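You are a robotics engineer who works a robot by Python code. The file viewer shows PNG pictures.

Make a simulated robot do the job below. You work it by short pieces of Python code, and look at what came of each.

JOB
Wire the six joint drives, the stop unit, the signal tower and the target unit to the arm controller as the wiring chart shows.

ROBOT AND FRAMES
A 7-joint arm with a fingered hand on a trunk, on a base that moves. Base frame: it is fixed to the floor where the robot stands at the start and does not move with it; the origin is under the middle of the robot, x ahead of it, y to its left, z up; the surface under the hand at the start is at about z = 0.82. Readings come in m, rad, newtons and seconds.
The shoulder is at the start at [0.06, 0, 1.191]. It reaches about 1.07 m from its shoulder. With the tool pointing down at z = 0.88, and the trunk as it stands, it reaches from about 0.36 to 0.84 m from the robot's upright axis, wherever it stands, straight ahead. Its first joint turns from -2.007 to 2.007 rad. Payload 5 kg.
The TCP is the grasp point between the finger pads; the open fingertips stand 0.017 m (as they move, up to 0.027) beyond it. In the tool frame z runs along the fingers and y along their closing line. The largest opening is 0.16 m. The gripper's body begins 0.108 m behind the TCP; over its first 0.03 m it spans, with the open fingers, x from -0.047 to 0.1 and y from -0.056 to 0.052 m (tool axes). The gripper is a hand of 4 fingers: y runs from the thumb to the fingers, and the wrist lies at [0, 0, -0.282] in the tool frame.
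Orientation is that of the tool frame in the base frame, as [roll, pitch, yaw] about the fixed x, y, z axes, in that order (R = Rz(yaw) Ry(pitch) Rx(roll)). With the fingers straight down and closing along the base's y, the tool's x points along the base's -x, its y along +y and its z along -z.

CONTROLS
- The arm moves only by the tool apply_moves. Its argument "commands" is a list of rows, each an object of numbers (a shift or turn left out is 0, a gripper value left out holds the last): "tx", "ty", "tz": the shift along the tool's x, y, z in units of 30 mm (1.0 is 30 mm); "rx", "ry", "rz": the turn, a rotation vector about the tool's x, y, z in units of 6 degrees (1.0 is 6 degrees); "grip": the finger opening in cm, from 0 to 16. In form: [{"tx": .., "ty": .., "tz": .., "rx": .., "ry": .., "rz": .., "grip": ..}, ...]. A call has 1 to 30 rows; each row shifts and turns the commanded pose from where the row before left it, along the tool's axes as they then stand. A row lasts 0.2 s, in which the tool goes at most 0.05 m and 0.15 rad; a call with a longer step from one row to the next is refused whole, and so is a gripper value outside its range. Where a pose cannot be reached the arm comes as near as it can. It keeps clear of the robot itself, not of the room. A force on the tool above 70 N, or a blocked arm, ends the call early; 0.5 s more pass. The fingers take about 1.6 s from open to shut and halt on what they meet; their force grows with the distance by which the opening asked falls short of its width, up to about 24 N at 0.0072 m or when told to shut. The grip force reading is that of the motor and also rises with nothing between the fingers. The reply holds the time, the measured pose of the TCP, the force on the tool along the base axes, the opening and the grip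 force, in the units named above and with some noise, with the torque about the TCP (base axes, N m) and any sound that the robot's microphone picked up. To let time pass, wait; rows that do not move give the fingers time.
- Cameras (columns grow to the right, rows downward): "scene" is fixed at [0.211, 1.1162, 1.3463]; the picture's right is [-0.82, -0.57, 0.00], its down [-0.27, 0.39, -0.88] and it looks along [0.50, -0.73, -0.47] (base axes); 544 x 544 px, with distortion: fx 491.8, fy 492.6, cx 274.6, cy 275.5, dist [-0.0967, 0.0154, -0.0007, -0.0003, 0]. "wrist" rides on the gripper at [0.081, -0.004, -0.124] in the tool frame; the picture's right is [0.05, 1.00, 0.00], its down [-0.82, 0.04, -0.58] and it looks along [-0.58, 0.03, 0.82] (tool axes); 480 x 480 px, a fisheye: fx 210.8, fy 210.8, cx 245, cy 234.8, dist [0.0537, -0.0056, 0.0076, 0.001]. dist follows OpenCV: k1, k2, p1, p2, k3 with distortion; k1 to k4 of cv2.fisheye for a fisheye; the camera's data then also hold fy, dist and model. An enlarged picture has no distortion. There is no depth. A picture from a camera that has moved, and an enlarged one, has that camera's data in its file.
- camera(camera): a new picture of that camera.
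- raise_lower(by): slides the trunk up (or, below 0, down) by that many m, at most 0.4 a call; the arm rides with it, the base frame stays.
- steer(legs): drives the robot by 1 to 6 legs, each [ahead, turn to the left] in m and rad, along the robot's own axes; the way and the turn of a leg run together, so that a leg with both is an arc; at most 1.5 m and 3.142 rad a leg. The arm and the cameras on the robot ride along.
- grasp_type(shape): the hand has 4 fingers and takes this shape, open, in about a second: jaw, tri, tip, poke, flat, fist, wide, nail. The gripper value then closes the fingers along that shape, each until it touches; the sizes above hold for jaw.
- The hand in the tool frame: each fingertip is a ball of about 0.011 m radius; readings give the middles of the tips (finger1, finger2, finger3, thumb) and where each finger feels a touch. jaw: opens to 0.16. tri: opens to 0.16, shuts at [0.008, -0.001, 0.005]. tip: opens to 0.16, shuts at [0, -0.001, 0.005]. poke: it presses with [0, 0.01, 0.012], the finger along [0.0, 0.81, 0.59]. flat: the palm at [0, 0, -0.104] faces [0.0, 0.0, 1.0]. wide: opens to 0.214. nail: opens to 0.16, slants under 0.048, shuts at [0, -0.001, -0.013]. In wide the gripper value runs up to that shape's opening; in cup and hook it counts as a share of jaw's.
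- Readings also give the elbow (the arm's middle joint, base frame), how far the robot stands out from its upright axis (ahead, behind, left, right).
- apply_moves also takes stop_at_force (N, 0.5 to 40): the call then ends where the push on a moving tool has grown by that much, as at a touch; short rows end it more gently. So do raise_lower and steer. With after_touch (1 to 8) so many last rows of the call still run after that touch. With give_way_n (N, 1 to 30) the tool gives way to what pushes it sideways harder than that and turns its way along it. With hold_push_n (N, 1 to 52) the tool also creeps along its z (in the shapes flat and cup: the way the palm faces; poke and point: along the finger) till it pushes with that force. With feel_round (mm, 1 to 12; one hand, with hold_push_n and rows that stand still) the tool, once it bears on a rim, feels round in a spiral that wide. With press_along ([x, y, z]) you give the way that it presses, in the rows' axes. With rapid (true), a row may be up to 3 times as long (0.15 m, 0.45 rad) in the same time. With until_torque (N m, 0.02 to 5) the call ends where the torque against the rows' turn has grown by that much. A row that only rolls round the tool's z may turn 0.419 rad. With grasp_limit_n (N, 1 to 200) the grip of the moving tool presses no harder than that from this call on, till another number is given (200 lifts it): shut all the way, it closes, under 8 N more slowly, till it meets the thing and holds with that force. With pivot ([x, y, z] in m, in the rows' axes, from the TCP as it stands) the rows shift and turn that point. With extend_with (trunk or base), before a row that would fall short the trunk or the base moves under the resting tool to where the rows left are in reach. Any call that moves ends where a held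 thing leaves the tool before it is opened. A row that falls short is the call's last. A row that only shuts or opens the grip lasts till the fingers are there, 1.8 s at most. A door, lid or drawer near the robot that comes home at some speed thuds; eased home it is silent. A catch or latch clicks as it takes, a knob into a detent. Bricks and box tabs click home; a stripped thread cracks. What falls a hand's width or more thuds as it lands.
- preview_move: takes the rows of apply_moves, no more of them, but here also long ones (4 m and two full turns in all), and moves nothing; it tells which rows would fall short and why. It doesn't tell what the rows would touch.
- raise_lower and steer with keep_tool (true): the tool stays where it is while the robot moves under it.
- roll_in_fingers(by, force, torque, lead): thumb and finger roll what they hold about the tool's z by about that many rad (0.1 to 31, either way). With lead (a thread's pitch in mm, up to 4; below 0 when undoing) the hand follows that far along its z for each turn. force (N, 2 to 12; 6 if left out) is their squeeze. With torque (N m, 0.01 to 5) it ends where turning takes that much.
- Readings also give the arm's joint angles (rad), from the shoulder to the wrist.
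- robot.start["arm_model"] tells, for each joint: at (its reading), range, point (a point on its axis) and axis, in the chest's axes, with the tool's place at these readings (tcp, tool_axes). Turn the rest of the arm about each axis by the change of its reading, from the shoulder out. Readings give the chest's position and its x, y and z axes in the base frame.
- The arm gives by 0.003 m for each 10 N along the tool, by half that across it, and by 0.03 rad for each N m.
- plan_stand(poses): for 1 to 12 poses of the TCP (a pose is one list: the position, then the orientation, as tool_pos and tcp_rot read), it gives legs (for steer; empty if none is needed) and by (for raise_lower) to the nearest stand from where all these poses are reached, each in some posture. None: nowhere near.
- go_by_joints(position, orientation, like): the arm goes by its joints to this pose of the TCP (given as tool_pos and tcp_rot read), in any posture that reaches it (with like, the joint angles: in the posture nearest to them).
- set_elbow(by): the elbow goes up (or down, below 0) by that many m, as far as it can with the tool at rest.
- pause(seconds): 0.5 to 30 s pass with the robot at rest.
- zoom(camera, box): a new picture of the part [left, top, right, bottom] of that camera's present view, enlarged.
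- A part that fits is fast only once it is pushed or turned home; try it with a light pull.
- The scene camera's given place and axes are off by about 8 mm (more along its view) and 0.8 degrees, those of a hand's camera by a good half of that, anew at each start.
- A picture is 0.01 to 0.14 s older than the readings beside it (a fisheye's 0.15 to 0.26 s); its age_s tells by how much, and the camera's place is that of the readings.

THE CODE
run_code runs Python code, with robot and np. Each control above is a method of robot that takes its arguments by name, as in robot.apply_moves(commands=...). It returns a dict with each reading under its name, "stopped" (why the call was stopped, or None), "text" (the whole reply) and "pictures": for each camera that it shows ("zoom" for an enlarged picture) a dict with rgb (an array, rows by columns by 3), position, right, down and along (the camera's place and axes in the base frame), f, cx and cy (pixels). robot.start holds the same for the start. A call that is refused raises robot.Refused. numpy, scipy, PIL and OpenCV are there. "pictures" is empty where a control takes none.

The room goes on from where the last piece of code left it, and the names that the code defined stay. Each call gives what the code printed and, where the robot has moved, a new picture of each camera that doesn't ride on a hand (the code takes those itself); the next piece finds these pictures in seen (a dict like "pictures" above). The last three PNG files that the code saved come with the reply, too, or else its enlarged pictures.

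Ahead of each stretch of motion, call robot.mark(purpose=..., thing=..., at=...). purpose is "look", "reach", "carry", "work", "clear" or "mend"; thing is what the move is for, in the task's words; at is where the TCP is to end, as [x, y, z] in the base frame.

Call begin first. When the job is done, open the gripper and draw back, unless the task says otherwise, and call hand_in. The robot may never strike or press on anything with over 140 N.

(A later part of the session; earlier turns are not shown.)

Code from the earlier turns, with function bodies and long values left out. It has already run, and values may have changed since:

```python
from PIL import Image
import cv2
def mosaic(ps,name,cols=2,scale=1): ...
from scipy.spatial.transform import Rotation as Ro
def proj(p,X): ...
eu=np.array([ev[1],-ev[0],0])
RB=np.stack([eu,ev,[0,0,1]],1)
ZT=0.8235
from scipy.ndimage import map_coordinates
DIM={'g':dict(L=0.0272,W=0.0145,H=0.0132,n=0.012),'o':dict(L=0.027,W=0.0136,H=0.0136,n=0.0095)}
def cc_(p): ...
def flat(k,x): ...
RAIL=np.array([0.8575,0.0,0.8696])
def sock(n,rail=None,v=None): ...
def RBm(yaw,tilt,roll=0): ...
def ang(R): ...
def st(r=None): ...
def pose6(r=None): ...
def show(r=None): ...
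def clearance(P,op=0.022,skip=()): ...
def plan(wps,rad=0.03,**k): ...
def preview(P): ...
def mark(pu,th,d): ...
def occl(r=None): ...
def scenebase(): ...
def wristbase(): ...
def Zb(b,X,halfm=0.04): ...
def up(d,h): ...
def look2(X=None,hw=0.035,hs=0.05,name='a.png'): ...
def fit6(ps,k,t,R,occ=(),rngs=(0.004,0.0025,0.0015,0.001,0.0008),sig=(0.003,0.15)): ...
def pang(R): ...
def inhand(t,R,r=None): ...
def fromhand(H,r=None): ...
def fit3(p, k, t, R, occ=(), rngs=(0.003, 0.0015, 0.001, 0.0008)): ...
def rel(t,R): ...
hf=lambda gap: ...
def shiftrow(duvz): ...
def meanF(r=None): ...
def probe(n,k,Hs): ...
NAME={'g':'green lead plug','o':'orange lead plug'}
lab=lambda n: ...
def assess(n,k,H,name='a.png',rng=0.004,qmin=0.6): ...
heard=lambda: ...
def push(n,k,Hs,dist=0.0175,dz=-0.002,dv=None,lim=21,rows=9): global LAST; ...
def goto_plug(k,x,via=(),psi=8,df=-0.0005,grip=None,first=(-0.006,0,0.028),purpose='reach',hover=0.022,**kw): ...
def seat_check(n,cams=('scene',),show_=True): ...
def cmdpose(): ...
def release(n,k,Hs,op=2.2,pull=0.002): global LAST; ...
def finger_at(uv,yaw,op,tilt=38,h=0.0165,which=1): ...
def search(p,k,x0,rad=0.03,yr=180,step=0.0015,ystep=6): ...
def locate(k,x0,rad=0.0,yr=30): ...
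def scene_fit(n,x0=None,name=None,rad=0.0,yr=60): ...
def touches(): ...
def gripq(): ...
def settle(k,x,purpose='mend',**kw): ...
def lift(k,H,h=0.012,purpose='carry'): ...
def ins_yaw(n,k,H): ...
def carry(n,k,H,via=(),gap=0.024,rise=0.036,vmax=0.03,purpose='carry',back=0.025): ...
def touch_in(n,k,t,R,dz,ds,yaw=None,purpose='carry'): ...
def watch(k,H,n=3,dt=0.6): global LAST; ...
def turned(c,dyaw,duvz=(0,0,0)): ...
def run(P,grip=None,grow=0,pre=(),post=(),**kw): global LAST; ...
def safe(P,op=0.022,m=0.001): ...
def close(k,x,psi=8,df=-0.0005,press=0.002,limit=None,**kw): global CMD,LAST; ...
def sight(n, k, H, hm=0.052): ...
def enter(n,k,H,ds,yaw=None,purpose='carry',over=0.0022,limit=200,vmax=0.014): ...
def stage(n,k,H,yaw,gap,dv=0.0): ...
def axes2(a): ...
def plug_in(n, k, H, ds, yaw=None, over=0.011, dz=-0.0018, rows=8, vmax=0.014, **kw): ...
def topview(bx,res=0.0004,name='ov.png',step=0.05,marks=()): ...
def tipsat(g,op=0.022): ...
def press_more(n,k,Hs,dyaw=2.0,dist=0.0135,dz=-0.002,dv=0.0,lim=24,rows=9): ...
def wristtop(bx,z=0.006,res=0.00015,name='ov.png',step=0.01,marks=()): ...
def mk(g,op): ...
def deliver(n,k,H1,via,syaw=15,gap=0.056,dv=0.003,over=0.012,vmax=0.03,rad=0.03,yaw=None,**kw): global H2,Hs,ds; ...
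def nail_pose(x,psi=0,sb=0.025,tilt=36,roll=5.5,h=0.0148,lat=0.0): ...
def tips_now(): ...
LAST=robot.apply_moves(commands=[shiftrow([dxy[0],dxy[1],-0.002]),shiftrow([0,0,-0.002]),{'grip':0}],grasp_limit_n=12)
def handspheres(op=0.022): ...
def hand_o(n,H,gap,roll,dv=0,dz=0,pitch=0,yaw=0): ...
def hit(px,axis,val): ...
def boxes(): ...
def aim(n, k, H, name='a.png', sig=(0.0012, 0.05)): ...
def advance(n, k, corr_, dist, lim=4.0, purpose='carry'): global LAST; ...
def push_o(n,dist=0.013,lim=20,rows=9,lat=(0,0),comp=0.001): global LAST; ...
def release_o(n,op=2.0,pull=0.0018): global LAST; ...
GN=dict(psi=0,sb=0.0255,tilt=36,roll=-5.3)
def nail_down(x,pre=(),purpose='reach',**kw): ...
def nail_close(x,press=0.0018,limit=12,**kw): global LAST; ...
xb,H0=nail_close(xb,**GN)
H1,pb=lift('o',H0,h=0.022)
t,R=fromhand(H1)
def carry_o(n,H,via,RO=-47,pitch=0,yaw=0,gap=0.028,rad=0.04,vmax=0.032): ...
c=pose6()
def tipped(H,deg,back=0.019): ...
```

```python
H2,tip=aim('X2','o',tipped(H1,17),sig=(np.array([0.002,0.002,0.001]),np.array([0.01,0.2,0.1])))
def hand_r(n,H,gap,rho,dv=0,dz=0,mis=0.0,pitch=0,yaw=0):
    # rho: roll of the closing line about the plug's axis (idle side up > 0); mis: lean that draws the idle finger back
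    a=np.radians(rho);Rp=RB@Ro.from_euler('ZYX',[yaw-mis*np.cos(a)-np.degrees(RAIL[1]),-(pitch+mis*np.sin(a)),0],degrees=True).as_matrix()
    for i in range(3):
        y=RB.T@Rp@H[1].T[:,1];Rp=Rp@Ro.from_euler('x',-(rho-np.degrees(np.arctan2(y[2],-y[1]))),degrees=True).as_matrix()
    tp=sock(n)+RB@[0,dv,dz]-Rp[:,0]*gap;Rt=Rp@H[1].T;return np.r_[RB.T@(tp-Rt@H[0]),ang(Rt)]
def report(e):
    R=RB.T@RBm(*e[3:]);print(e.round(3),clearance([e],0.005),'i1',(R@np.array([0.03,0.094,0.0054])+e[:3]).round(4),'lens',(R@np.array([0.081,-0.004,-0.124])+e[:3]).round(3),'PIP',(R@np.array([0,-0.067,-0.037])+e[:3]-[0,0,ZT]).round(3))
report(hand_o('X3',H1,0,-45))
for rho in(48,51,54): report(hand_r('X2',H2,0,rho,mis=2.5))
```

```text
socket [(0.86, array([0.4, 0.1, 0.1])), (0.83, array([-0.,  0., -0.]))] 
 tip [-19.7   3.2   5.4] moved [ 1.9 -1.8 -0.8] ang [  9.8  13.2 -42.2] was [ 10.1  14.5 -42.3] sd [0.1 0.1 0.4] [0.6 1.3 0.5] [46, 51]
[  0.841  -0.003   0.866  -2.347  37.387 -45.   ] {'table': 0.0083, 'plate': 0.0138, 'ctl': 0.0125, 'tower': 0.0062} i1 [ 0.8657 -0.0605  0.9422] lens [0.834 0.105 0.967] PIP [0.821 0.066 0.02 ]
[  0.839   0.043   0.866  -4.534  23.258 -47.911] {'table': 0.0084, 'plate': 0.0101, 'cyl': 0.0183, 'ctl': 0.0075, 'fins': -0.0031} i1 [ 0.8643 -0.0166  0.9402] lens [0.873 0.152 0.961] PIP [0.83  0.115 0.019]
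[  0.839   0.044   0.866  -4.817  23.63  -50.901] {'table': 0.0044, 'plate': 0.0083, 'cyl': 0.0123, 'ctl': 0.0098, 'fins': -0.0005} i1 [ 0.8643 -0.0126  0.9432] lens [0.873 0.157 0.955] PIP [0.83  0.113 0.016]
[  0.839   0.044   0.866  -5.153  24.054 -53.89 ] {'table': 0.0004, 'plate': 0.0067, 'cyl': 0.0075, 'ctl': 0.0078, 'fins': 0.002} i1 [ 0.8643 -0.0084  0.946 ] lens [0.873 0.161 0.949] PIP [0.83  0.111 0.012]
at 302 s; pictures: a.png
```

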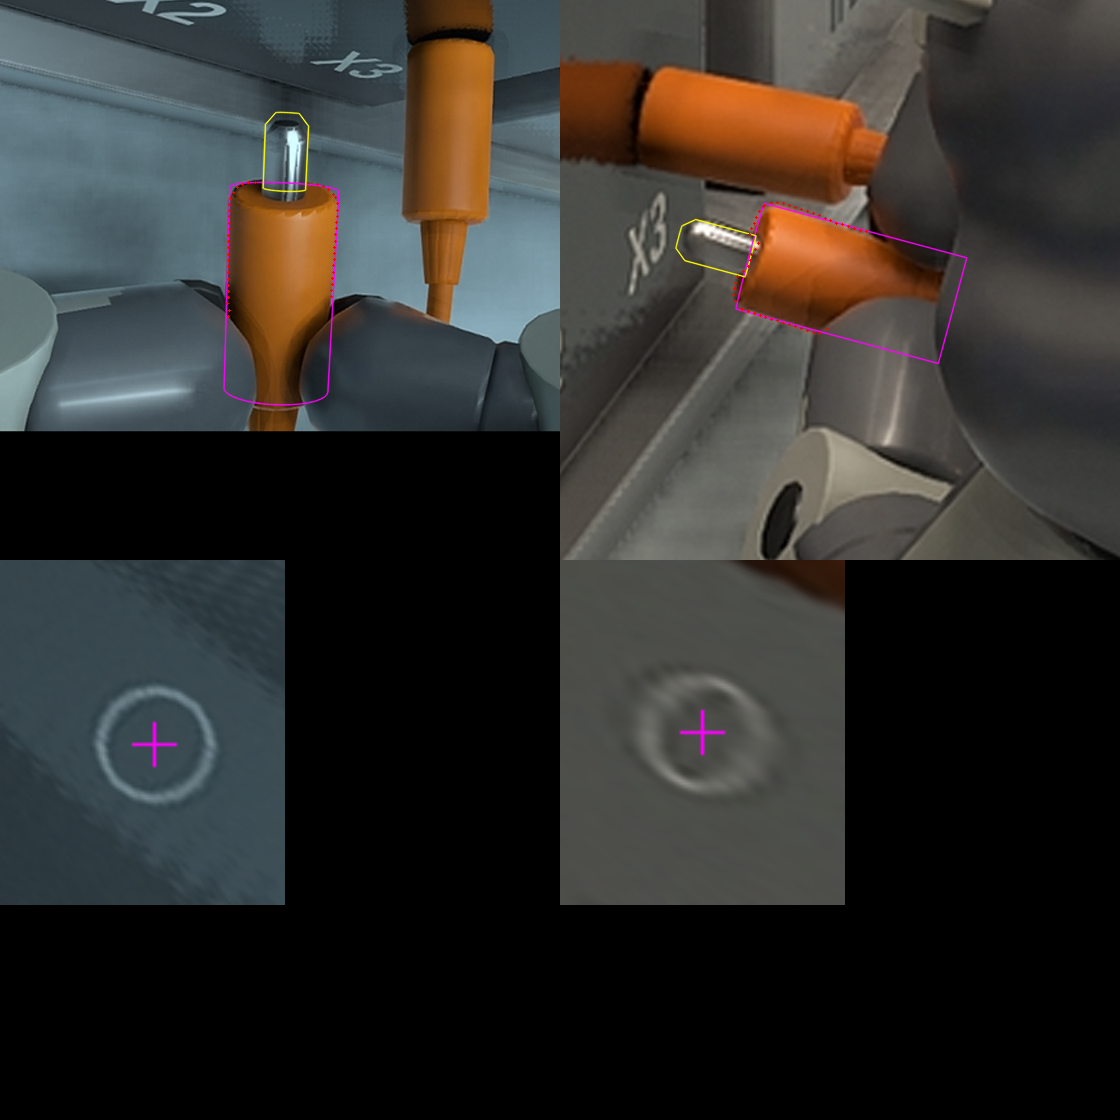

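```python
t,R=fromhand(H2);wb=wristbase();sb=scenebase()
pw=Zb(wb,t-R[:,0]*0.008,0.024);ps=Zb(sb,t-R[:,0]*0.008,0.024)
def draw_o(p,t,R,size=0.024,out=520):
    pc=cc_(p);c=proj(pc,(t-R[:,0]*0.008)[None])[0];s=pc['f']*size/np.linalg.norm(t-pc['position']);k_=out/(2*s)
    M=np.array([[k_,0,out/2-k_*c[0]],[0,k_,out/2-k_*c[1]]]);im=cv2.warpAffine(p['rgb'],M,(out,out),flags=cv2.INTER_CUBIC).copy()
    a=np.linspace(0,2*np.pi,60)
    for x_,r_ in((0,0.0064),(-0.0269,0.0064),(0,0.00255),(0.0078,0.00255),(0.0095,0.0013)):
        uv=proj(pc,np.c_[np.full(60,x_),r_*np.cos(a),r_*np.sin(a)]@R.T+t)@M[:,:2].T+M[:,2]
        cv2.polylines(im,[np.round(uv*16).astype(np.int32)],False,(0,255,255),1,cv2.LINE_AA,4)
    return im
ims=[[],[]]
for dg in(19,23,27):
    Ht=tipped(H1,dg,back=0.015);t,R=fromhand(Ht)
    t,R,ms,sd=fit6([pw,ps],'o',t,R,occl(),rngs=(0.002,0.001,0.0008),sig=(np.array([0.002,0.002,0.002]),np.array([0.01,0.002,0.1])))
    print(dg,(H1[1].T@(inhand(t,R)[0]-H1[0])*1e3).round(1),pang(R).round(1),(RB.T@(t+R[:,0]*0.0095-sock('X2'))*1e3).round(1))
    ims[0].append(draw_o(pw,t,R));ims[1].append(draw_o(ps,t,R))
mosaic(ims[0]+ims[1],'a.png',cols=3)
```

```text
19 [ 0.4 -0.7  3.7] [ 12.4  15.2 -42.8] [-20.6   3.7   5.7]
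23 [ 0.  -0.7  4.1] [ 15.8  17.6 -43.8] [-21.2   4.5   6.3]
27 [-0.3 -0.6  4.5] [ 19.   20.2 -45.1] [-21.9   5.2   7. ]
at 302 s; pictures: a.png
```

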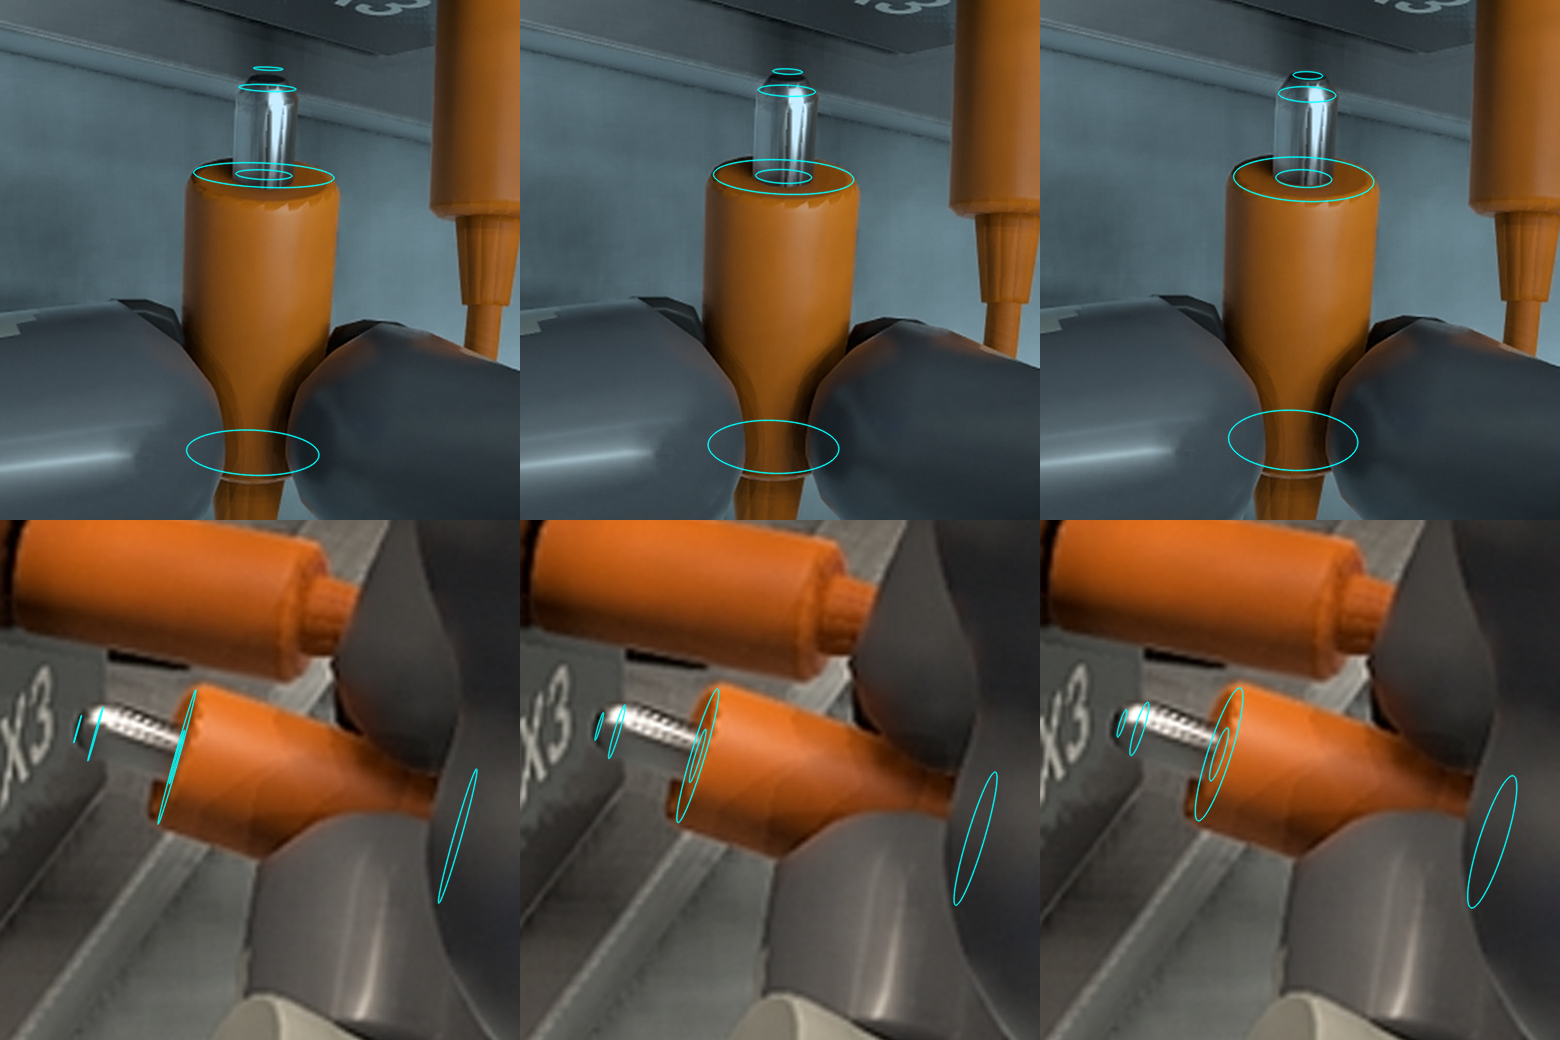

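```python
t,R=fromhand(tipped(H1,22.5,back=0.015))
t,R,ms,sd=fit6([pw,ps],'o',t,R,occl(),rngs=(0.002,0.001,0.0008),sig=(np.array([0.002,0.002,0.002]),np.array([0.01,0.002,0.1])))
H2=inhand(t-R[:,0]*0.0003,R)
for rho in(48,51,53):
    for pit,yw in((0,0),(2,2)): report(hand_r('X2',H2,0,rho,mis=2.5,pitch=pit,yaw=yw))
d=hand_r('X2',H2,0.024,51.5,mis=2.5,pitch=1,yaw=1);P=plan([d],wmax=0.08);print(clearance(P,0.005));print(preview(np.r_[P,[hand_r('X2',H2,0.0,51.5,mis=2.5,pitch=1,yaw=1)]]))
```

```text
[  0.841   0.045   0.867  -4.983  16.856 -47.892] {'table': 0.0107, 'plate': 0.0065, 'cyl': 0.0125, 'ctl': 0.0057, 'fins': -0.0048} i1 [ 0.8655 -0.0182  0.939 ] lens [0.891 0.149 0.959] PIP [0.836 0.116 0.022]
[  0.841   0.044   0.866  -5.208  19.846 -47.882] {'table': 0.0095, 'plate': 0.0073, 'cyl': 0.0192, 'ctl': 0.0067, 'fins': -0.0042} i1 [ 0.8651 -0.0178  0.9394] lens [0.884 0.15  0.96 ] PIP [0.834 0.116 0.02 ]
[  0.841   0.045   0.867  -5.294  17.265 -50.88 ] {'table': 0.0065, 'plate': 0.0038, 'drives': 0.0199, 'cyl': 0.0093, 'ctl': 0.0049, 'fins': -0.0021} i1 [ 0.8655 -0.0143  0.9421] lens [0.891 0.153 0.954] PIP [0.836 0.115 0.018]
[  0.841   0.044   0.866  -5.767  20.443 -50.858] {'table': 0.0054, 'plate': 0.0048, 'cyl': 0.0146, 'ctl': 0.0066, 'fins': -0.0014} i1 [ 0.8648 -0.0138  0.9425] lens [0.884 0.155 0.954] PIP [0.835 0.114 0.017]
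[  0.841   0.045   0.867  -5.532  17.568 -52.871] {'table': 0.0038, 'plate': 0.0023, 'drives': 0.0162, 'cyl': 0.0077, 'ctl': 0.0027, 'fins': -0.0002} i1 [ 0.8655 -0.0116  0.944 ] lens [0.891 0.156 0.95 ] PIP [0.836 0.114 0.015]
[  0.841   0.044   0.866  -6.188  20.89  -52.839] {'table': 0.0026, 'plate': 0.0033, 'cyl': 0.0114, 'ctl': 0.0065, 'fins': 0.0004} i1 [ 0.8647 -0.0111  0.9444] lens [0.885 0.158 0.95 ] PIP [0.835 0.113 0.014]
{'table': 0.004, 'cyl': 0.0138, 'ctl': 0.0109, 'fins': 0.0016}
every row is in reach
fingertips at the last pose, as now bent (base frame): [[0.834, 0.238, 0.943], [0.791, 0.285, 0.882], [0.782, 0.212, 0.931], [0.787, 0.304, 0.861]]
at 302 s; pictures: scene
```

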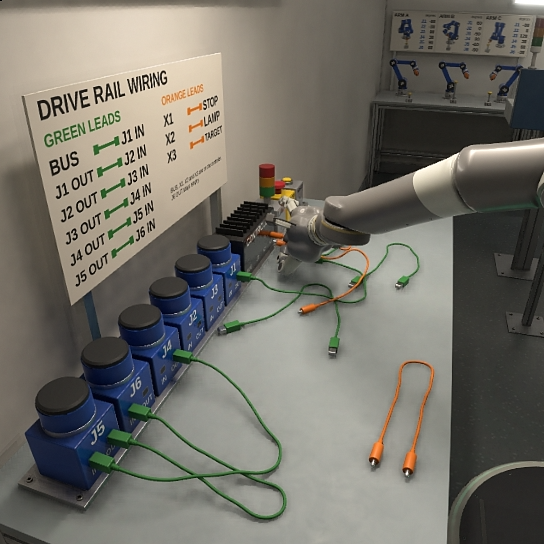

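```python
d=hand_r('X2',H2,0.024,51,mis=2.5,pitch=1,yaw=1);P=plan([d],wmax=0.07)
mark('mend','orange lead plug to X2',d);run(P,post=[{'tx':0}]*2,stop_at_force=5);show()
def aim2(n,H,name='a.png'):
    Hn,tip=aim(n,'o',H,sig=(np.array([0.0015,0.0015,0.0007]),np.array([0.01,0.02,0.06])))
    t,R=fromhand(Hn);X=0.5*(t+sock(n));pw=Zb(wristbase(),X,0.03);ps=Zb(scenebase(),X,0.03)
    mosaic([draw_o(pw,t,R,0.034,650),draw_o(ps,t,R,0.034,650)],name,cols=2);return Hn,tip
H3,tip=aim2('X2',H2)
```

```text
t 304.6 pose [  0.8192   0.0454   0.8652  -5.8197  19.3799 -51.2984] F(uvz) [ 0.6  0.9 -0.9] w 0.0019 gf 10.6 stop None
  q [-0.546, 0.894, -0.857, 1.421, -0.625, 0.904, 1.576] tips [[0.0296, 0.0951, 0.0036], [-0.0004, 0.0121, -0.0098], [-0.0304, 0.0939, 0.0046], [-0.0005, -0.0172, -0.0128]]
  mean force: [0.24, -0.41, -0.25] | torque: [0.05, 0.0, 0.01] | touch: [-, [-0.0062, 0.0048, 0.0001], -, [-0.007, -0.0074, -0.0011]] | joints allow a turn about the tool's z of: [2.618, -4.712]
socket [(0.22, array([ 0.2,  0.5, -0.6])), (0.45, array([-1.3, -0.4, -0.2]))] 
 tip [-12.6  -0.2  -2.4] moved [-0.7 -1.5 -1.7] ang [  0.7   2.9 -45.2] was [ -0.5   3.2 -45.1] sd [0.3 0.1 0.7] [0.6 1.5 0.5] [45, 0]
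at 305 s; pictures: scene, a.png
```

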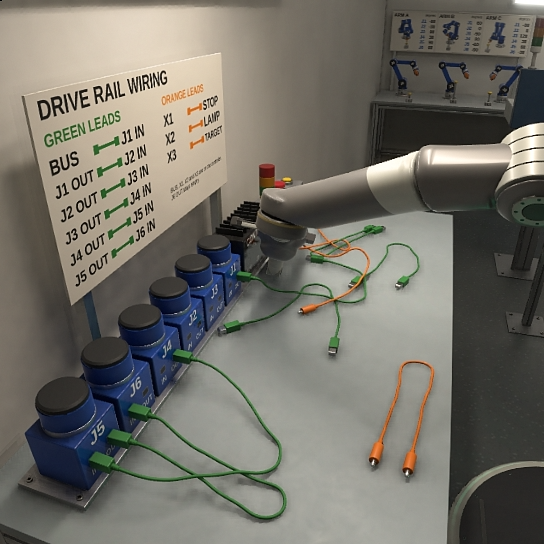

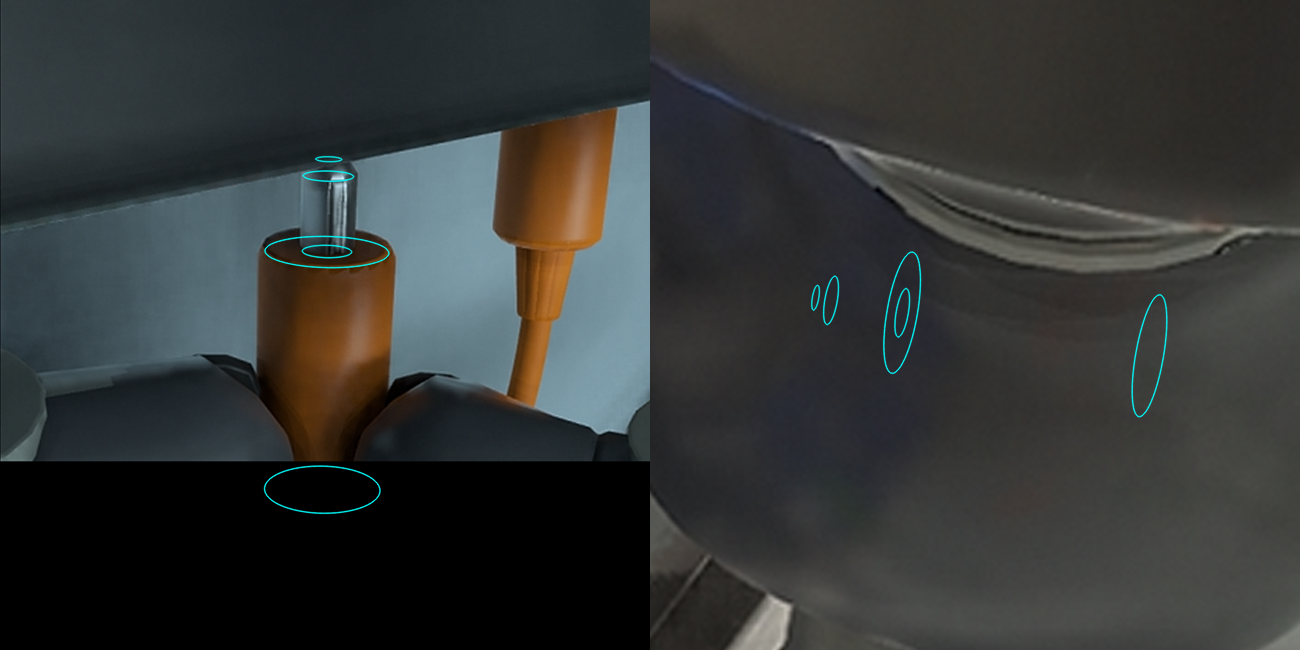

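```python
wb=wristbase();t,R=fromhand(H2);cam=np.array(wb['position'])
def widths(p,t,R,ss):
    # apparent half-angles of the two side edges at stations ss behind the front face
    pc=cc_(p);g=cv2.GaussianBlur(p['rgb'].astype(np.float32),(0,0),0.7);f=g[...,0]-g[...,2];out=[]
    for s in ss:
        X=t-R[:,0]*s;d=X-pc['position'];nn=np.cross(d,R[:,0]);nn/=np.linalg.norm(nn);o=np.arange(-0.011,0.011,0.00002);e=[]
        pr=0
        for ds_ in np.linspace(-0.001,0.001,9):
            uv=proj(pc,X+R[:,0]*ds_+o[:,None]*nn);pr=pr+np.stack([map_coordinates(g[...,c],[uv[:,1],uv[:,0]],order=1) for c in range(3)],1)/9
        gr=np.linalg.norm(np.gradient(pr,axis=0),axis=1)
        for sg in(-1,1):
            m=(o*sg>0.005)&(o*sg<0.0095);i=np.argmax(gr*m);w=slice(i-12,i+13);ww=np.maximum(gr[w]-gr[i]*0.5,0);e.append((o[w]*ww).sum()/ww.sum())
        out.append([(e[1]-e[0])*1e3,(e[1]+e[0])/2*1e3,np.linalg.norm(d)*1e3])
    return np.array(out).round(2),RB.T@nn
pw=Zb(wb,t-R[:,0]*0.008,0.02);print('held',*widths(pw,t,R,[0.003,0.006,0.009]))
p3=Zb(wb,sock('X3')-eu*0.02,0.02);print('X3',*widths(p3,sock('X3'),RB,[0.019,0.022,0.0245]))
print('tip pred',(RB.T@(t+R[:,0]*0.0095-sock('X2'))*1e3).round(1),pang(R))
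ims=[]
for dg in(0,4,8):
    t2,R2=fromhand(tipped(H2,dg,back=0.017));ims.append(draw_o(pw,t2,R2,0.02))
mosaic(ims+[draw_o(p3,sock('X3'),RB,0.03)],'a.png',cols=2)
```

```text
held [[ 14.01  -0.39 145.2 ]
 [ 14.    -0.39 145.99]
 [ 13.95  -0.37 146.84]] [-0.0497 -0.6108  0.7902]
X3 [[ 13.78  -1.01 180.39]
 [ 13.77  -1.19 180.88]
 [ 13.76  -1.34 181.32]] [-0.     -0.4848  0.8746]
tip pred [-11.9   1.   -0.6] [ -0.4734   3.2341 -45.0891]
at 305 s; pictures: a.png
```

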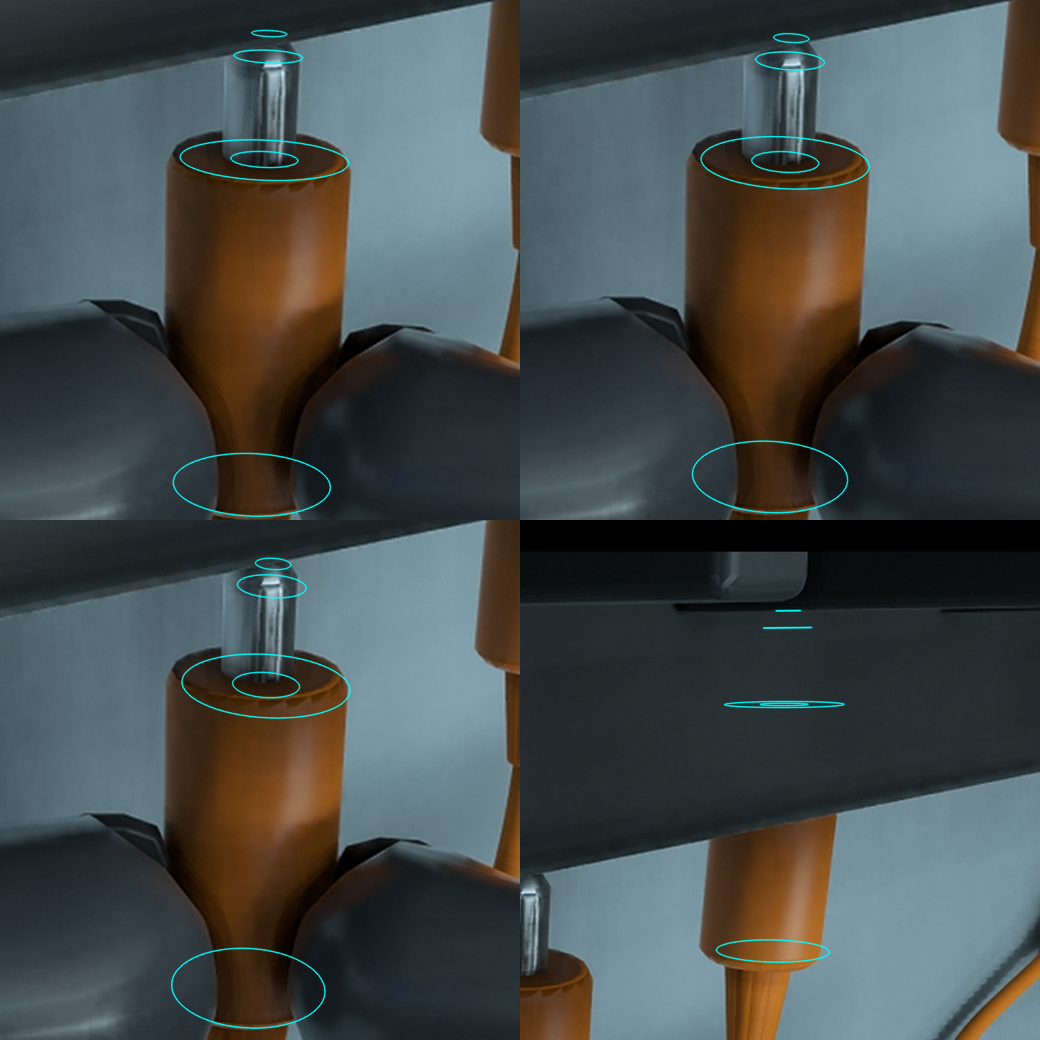

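```python
Ht=tipped(H2,2.5,back=0.017);t,R=fromhand(Ht);rr=cam-t;rr/=np.linalg.norm(rr)
H3=inhand(t+rr*0.0014+RB@np.array([0,-0.61,0.79])*(-0.0004)-R[:,0]*0.0002,R)
hf=lambda gap:hand_r('X2',H3,gap,51,mis=2.5,pitch=1.2,yaw=1.2);report(hf(0))
def tipoff(n,H,k='o'):
    t,R=fromhand(H);return (RB.T@(t+R[:,0]*DIM[k]['n']-sock(n))*1e3).round(1)
print(tipoff('X2',H3))
P=np.array([0.5*(pose6()+hf(0.016)),hf(0.016),hf(0.0125)]+[hf(g) for g in np.arange(0.011,0.0015,-0.0012)])
mark('carry','orange lead plug to X2',hf(0.006));run(P,stop_at_force=4.0);show();print(tipoff('X2',H3))
t,R=fromhand(H3);Image.fromarray(draw_o(Zb(wristbase(),t-R[:,0]*0.008,0.03),t,R,0.03,700)).save('a.png')
```

```text
[  0.841   0.043   0.866  -5.134  16.343 -50.887] {'table': 0.0058, 'plate': 0.003, 'drives': 0.0189, 'cyl': 0.0085, 'ctl': 0.003, 'fins': -0.0032} i1 [ 0.8656 -0.0162  0.9409] lens [0.893 0.151 0.952] PIP [0.836 0.113 0.017]
[-11.9   3.2   0.7]
STOPPED: stopped in row 9: the held thing left the tool; the commanded pose is now the measured one
t 307.0 pose [  0.8342   0.0434   0.8647  -5.0887  16.0539 -50.717 ] F(uvz) [ 0.5  0.5 -0.2] w 0.0 gf 15.2 stop stopped in row 9: the held thing left the tool; the commanded pose is now the measured one
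  q [-0.478, 0.935, -0.819, 1.288, -0.609, 1.028, 1.475] tips [[0.0296, 0.0951, 0.0036], [0.0, 0.0065, -0.0133], [-0.0304, 0.0939, 0.0046], [0.0001, -0.0123, -0.0152]]
  torque: [0.0, -0.03, -0.01] | joints allow a turn about the tool's z of: [2.618, -4.712] | stopped in row 9: the held thing left the tool; the commanded pose is now the measured one
[ 3.2  0.3 -0.8]
at 307 s; pictures: scene, a.png
```

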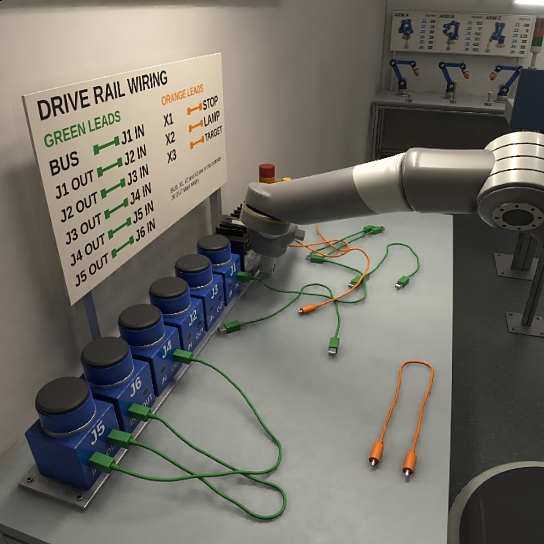

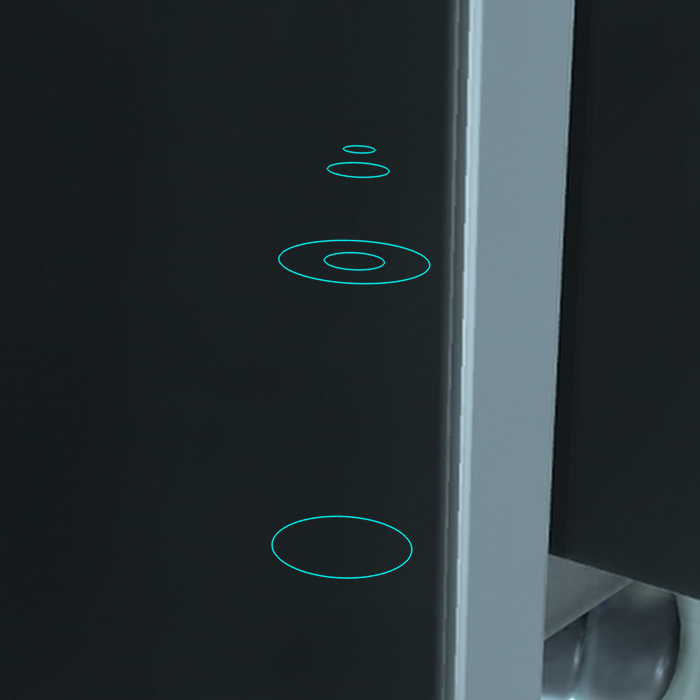

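```python
c=pose6();d=np.array([0.775,0.035,0.915,-8,36,-12])
P=safe(plan([c+[-0.022,0.004,0.004,0,2,0],[0.785,0.045,0.895,-6,30,-35],d],rad=0.015,vmax=0.02,wmax=0.12),0.005,m=-0.004)
mark('mend','orange lead plug',d);run(P,stop_at_force=8,grip=2.2,grow=3);show()
topview((0.55,0.87,-0.34,0.25),res=0.0005)
Image.fromarray(wristbase()['rgb']).resize((960,960)).save('w.png')
```

```text
rows 10 {'table': 0.0058, 'plate': 0.0139, 'cyl': 0.0143, 'ctl': 0.0086, 'fins': 0.0012}
t 310.9 pose [  0.7735   0.0348   0.9153  -7.7969  36.0755 -11.9256] F(uvz) [0.2 1.  0.4] w 0.021 gf 0.1 stop None
  q [-0.072, 0.339, -0.41, 1.775, -0.065, 0.468, 1.25] tips [[0.0299, 0.1251, -0.0158], [0.0, 0.022, -0.0127], [-0.0301, 0.1245, -0.0152], [0.0004, -0.0235, -0.0139]]
  torque: [0.0, 0.03, 0.01] | joints allow a turn about the tool's z of: [2.793, -4.887]
at 311 s; pictures: scene, ov.png, w.png
```

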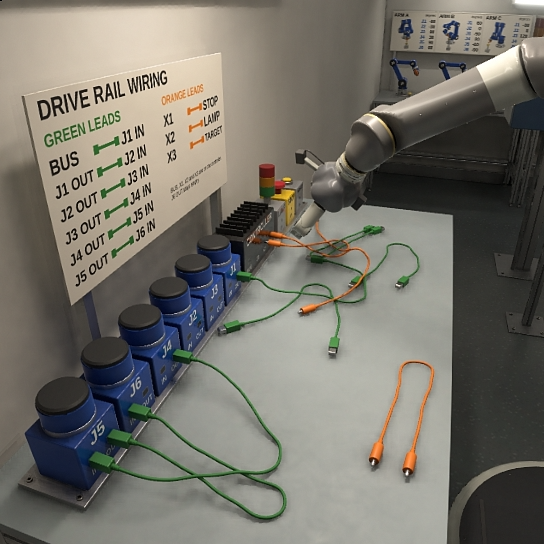

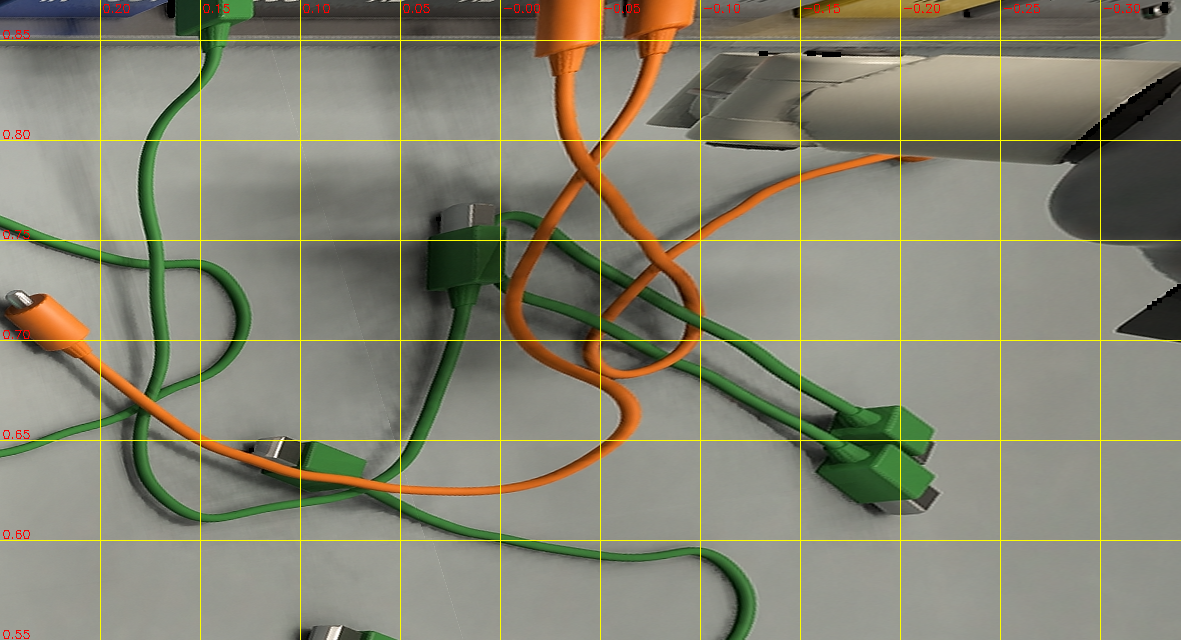

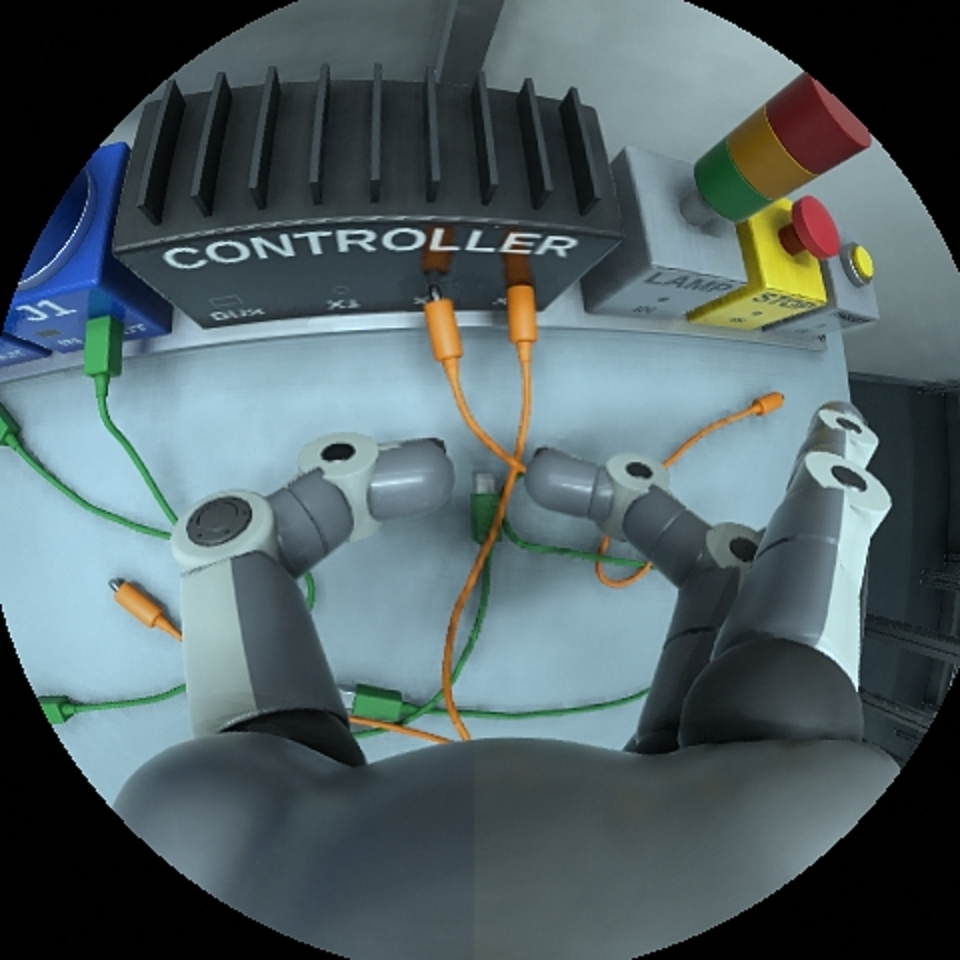

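```python
wb=wristbase();sb=scenebase();S=sock('X2');ps_=[Zb(wb,S-eu*0.02,0.035),Zb(sb,S-eu*0.02,0.035)]
R=RB@Ro.from_euler('ZY',[7,-4],degrees=True).as_matrix();t=S-R[:,0]*0.007
t,R,ms,sd=fit6(ps_,'o',t,R,occl(),rngs=(0.004,0.003,0.002,0.001),sig=(0.002,0.15))
print((RB.T@(t-S)*1e3).round(1),pang(R).round(1),'tip',(RB.T@(t+R[:,0]*0.0095-S)*1e3).round(1),[len(m['I']) for m in ms])
t3,R3,ms3,sd3=fit6(ps_,'o',sock('X3'),RB,occl(),rngs=(0.003,0.002,0.001),sig=(0.002,0.1));print('X3',(RB.T@(t3-sock('X3'))*1e3).round(1),pang(R3).round(1))
mosaic([draw_o(p,t,R,0.035,700) for p in ps_],'a.png',cols=2);th_,Rh_=t,R
```

```text
[-8.  -1.8 -1.1] [ 9.2  5.8 -3.3] tip [ 1.3 -0.2 -0.1] [93, 89]
X3 [-0.3 -0.3 -0.3] [-0.2  3.8 -2.9]
at 311 s; pictures: a.png
```

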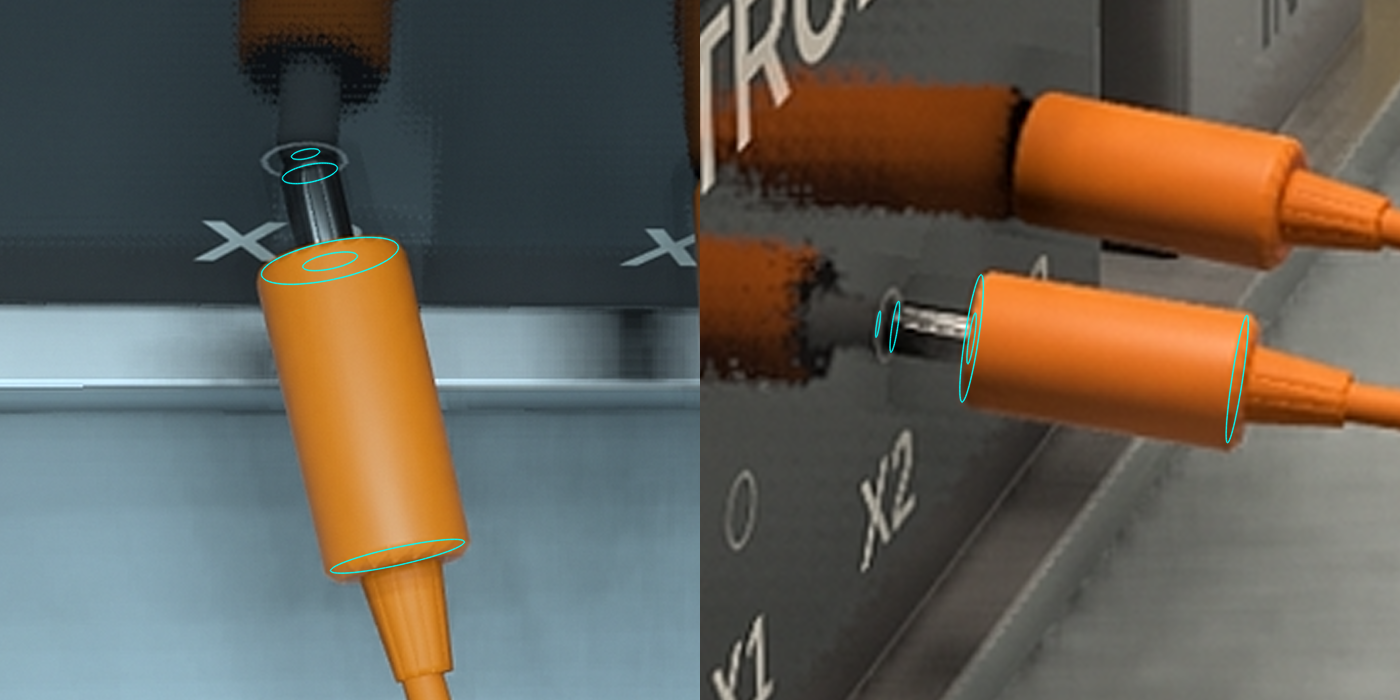

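```python
def Hdes(psi=4,tilt=36,sb=0.0235,hc=0.0005):
    Rh=RBm(-psi,tilt,0);Rp=Rh.T@RB;return (np.array([0,-0.001,0.005])+Rp@np.array([sb,0,-hc]),Rp)
Hd=Hdes();a_=pang(Rh_);tipv=RB.T@(th_+Rh_[:,0]*0.0081-sock('X2'))
g=hand_r('X2',Hd,0.0081,18,dv=tipv[1],dz=tipv[2],pitch=a_[1],yaw=a_[0]);print(tipv)
upv=RB.T@RBm(*g[3:])@Hd[1][:,2];print(g,upv)
mark('mend','orange lead plug in X2',g)
LAST=robot.grasp_type(shape='tip')
report(hand_r('X2',Hd,0,18))
hv=lambda h:g+np.r_[upv*h,0,0,0]
P=safe(plan([hv(0.04)+[-0.012,0,0,0,0,0],hv(0.02)],vmax=0.012,rad=0.012),0.022)
run(P,pre=[{'grip':2.3}]);show()
ps_=[Zb(wristbase(),S-eu*0.02,0.04),Zb(scenebase(),S-eu*0.02,0.04)]
t,R,ms,sd=fit6(ps_[:1],'o',th_,Rh_,occl(),rngs=(0.003,0.002,0.001),sig=(np.array([0.002,0.002,0.0002]),np.array([0.01,0.01,0.1])));print((RB.T@(t-S)*1e3).round(1),pang(R).round(1))
mosaic([draw_o(p,t,R,0.04,700) for p in ps_],'a.png',cols=2)
```

```text
[-0.0001 -0.0005 -0.0003]
[  0.824    0.0375   0.8662   3.0331  43.475  -17.9764] [-0.1461  0.2987  0.9431]
[  0.832   0.044   0.87   -4.248  37.298 -17.954] {'ctl': 0.0029, 'fins': 0.0182, 'units': 0.0068} i1 [ 0.8528 -0.0434  0.9122] lens [0.825 0.094 1.009] PIP [0.815 0.118 0.058]
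rows 8 {}
t 316.7 pose [  0.8205   0.044    0.8862   3.1062  43.3025 -18.121 ] F(uvz) [0.2 0.6 1.1] w 0.0234 gf 0.0 stop None
  q [0.195, 0.408, -0.103, 1.801, 0.105, 0.148, 0.99] tips [[0.0299, 0.1251, -0.0158], [0.0001, 0.0216, 0.0059], [-0.0299, 0.1236, -0.0149], [0.0004, -0.025, 0.0039]]
  torque: [-0.02, -0.01, -0.04] | joints allow a turn about the tool's z of: [3.142, -5.061]
[-8.7 -2.4 -1.3] [ 9.1  5.7 -3.1]
at 317 s; pictures: scene, a.png
```

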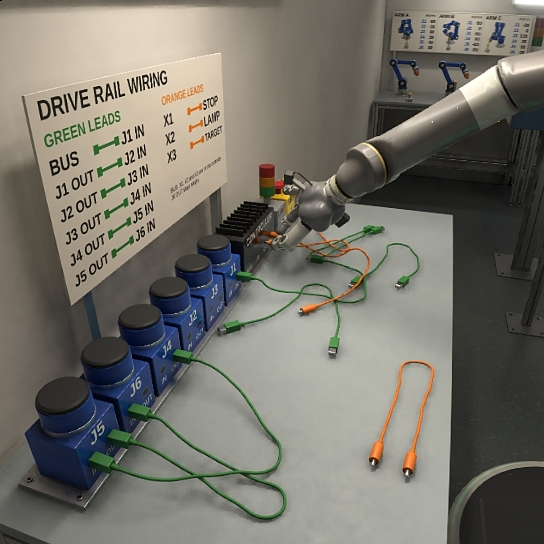

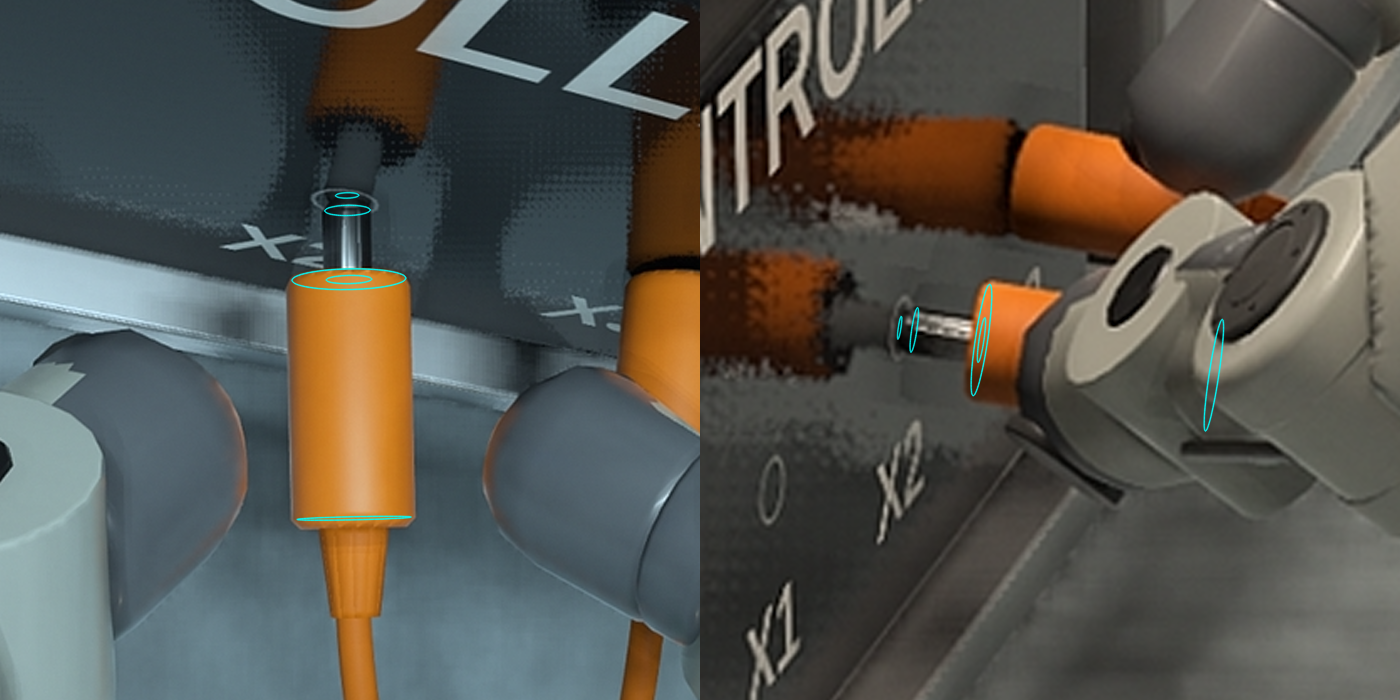

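```python
a_=pang(R);tipv=RB.T@(t+R[:,0]*0.0081-sock('X2'))
g=hand_r('X2',Hd,0.0081-tipv[0],18,dv=tipv[1],dz=tipv[2],pitch=a_[1],yaw=a_[0]);print(g)
run(plan([g],vmax=0.005,ease=1),stop_at_force=2.5);show()
pw=Zb(wristbase(),S-eu*0.02,0.04);t,R,m=fit3(pw,'o',t,R,occl());rel(t,R)
P0,Rt=st();T=np.array(LAST['fingertips']);mid=((P0+Rt@(T[1]+T[3])/2-t)@R);yv=Rt[:,1];off=(P0+Rt@np.array([0,-0.001,0.005])-t+R[:,0]*0.0235)
print('off along closing line %.1f'%(off@yv*1e3),'radial %.1f'%(off@(RB@upv)*1e3),(RB.T@(t-S)*1e3).round(1),pang(R).round(1))
mosaic([draw_o(p,t,R,0.04,700) for p in (pw,Zb(scenebase(),S-eu*0.02,0.04))],'a.png',cols=2)
```

```text
[  0.8232   0.0369   0.866    2.9378  43.3026 -17.9778]
t 318.3 pose [  0.8251   0.0393   0.866    3.1062  43.3025 -18.121 ] F(uvz) [-1.1  0.4  1. ] w 0.0233 gf 0.1 stop None
  q [0.232, 0.443, -0.068, 1.805, 0.124, 0.103, 0.981] tips [[0.0299, 0.1251, -0.0158], [0.0001, 0.0216, 0.0059], [-0.0299, 0.1236, -0.0149], [0.0004, -0.025, 0.0039]]
  torque: [-0.04, 0.04, 0.0] | touch: [-, [-0.0029, 0.0334, 0.0087], -, -] | joints allow a turn about the tool's z of: [3.142, -5.236]
  finger [-24.  -20.4   5.7] thumb [-21.7  24.9  -5. ] psi 6.1
off along closing line -1.4 radial 0.7 [-7.1 -1.5 -1.2] [ 9.2  5.7 -3.1]
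at 318 s; pictures: scene, a.png
```

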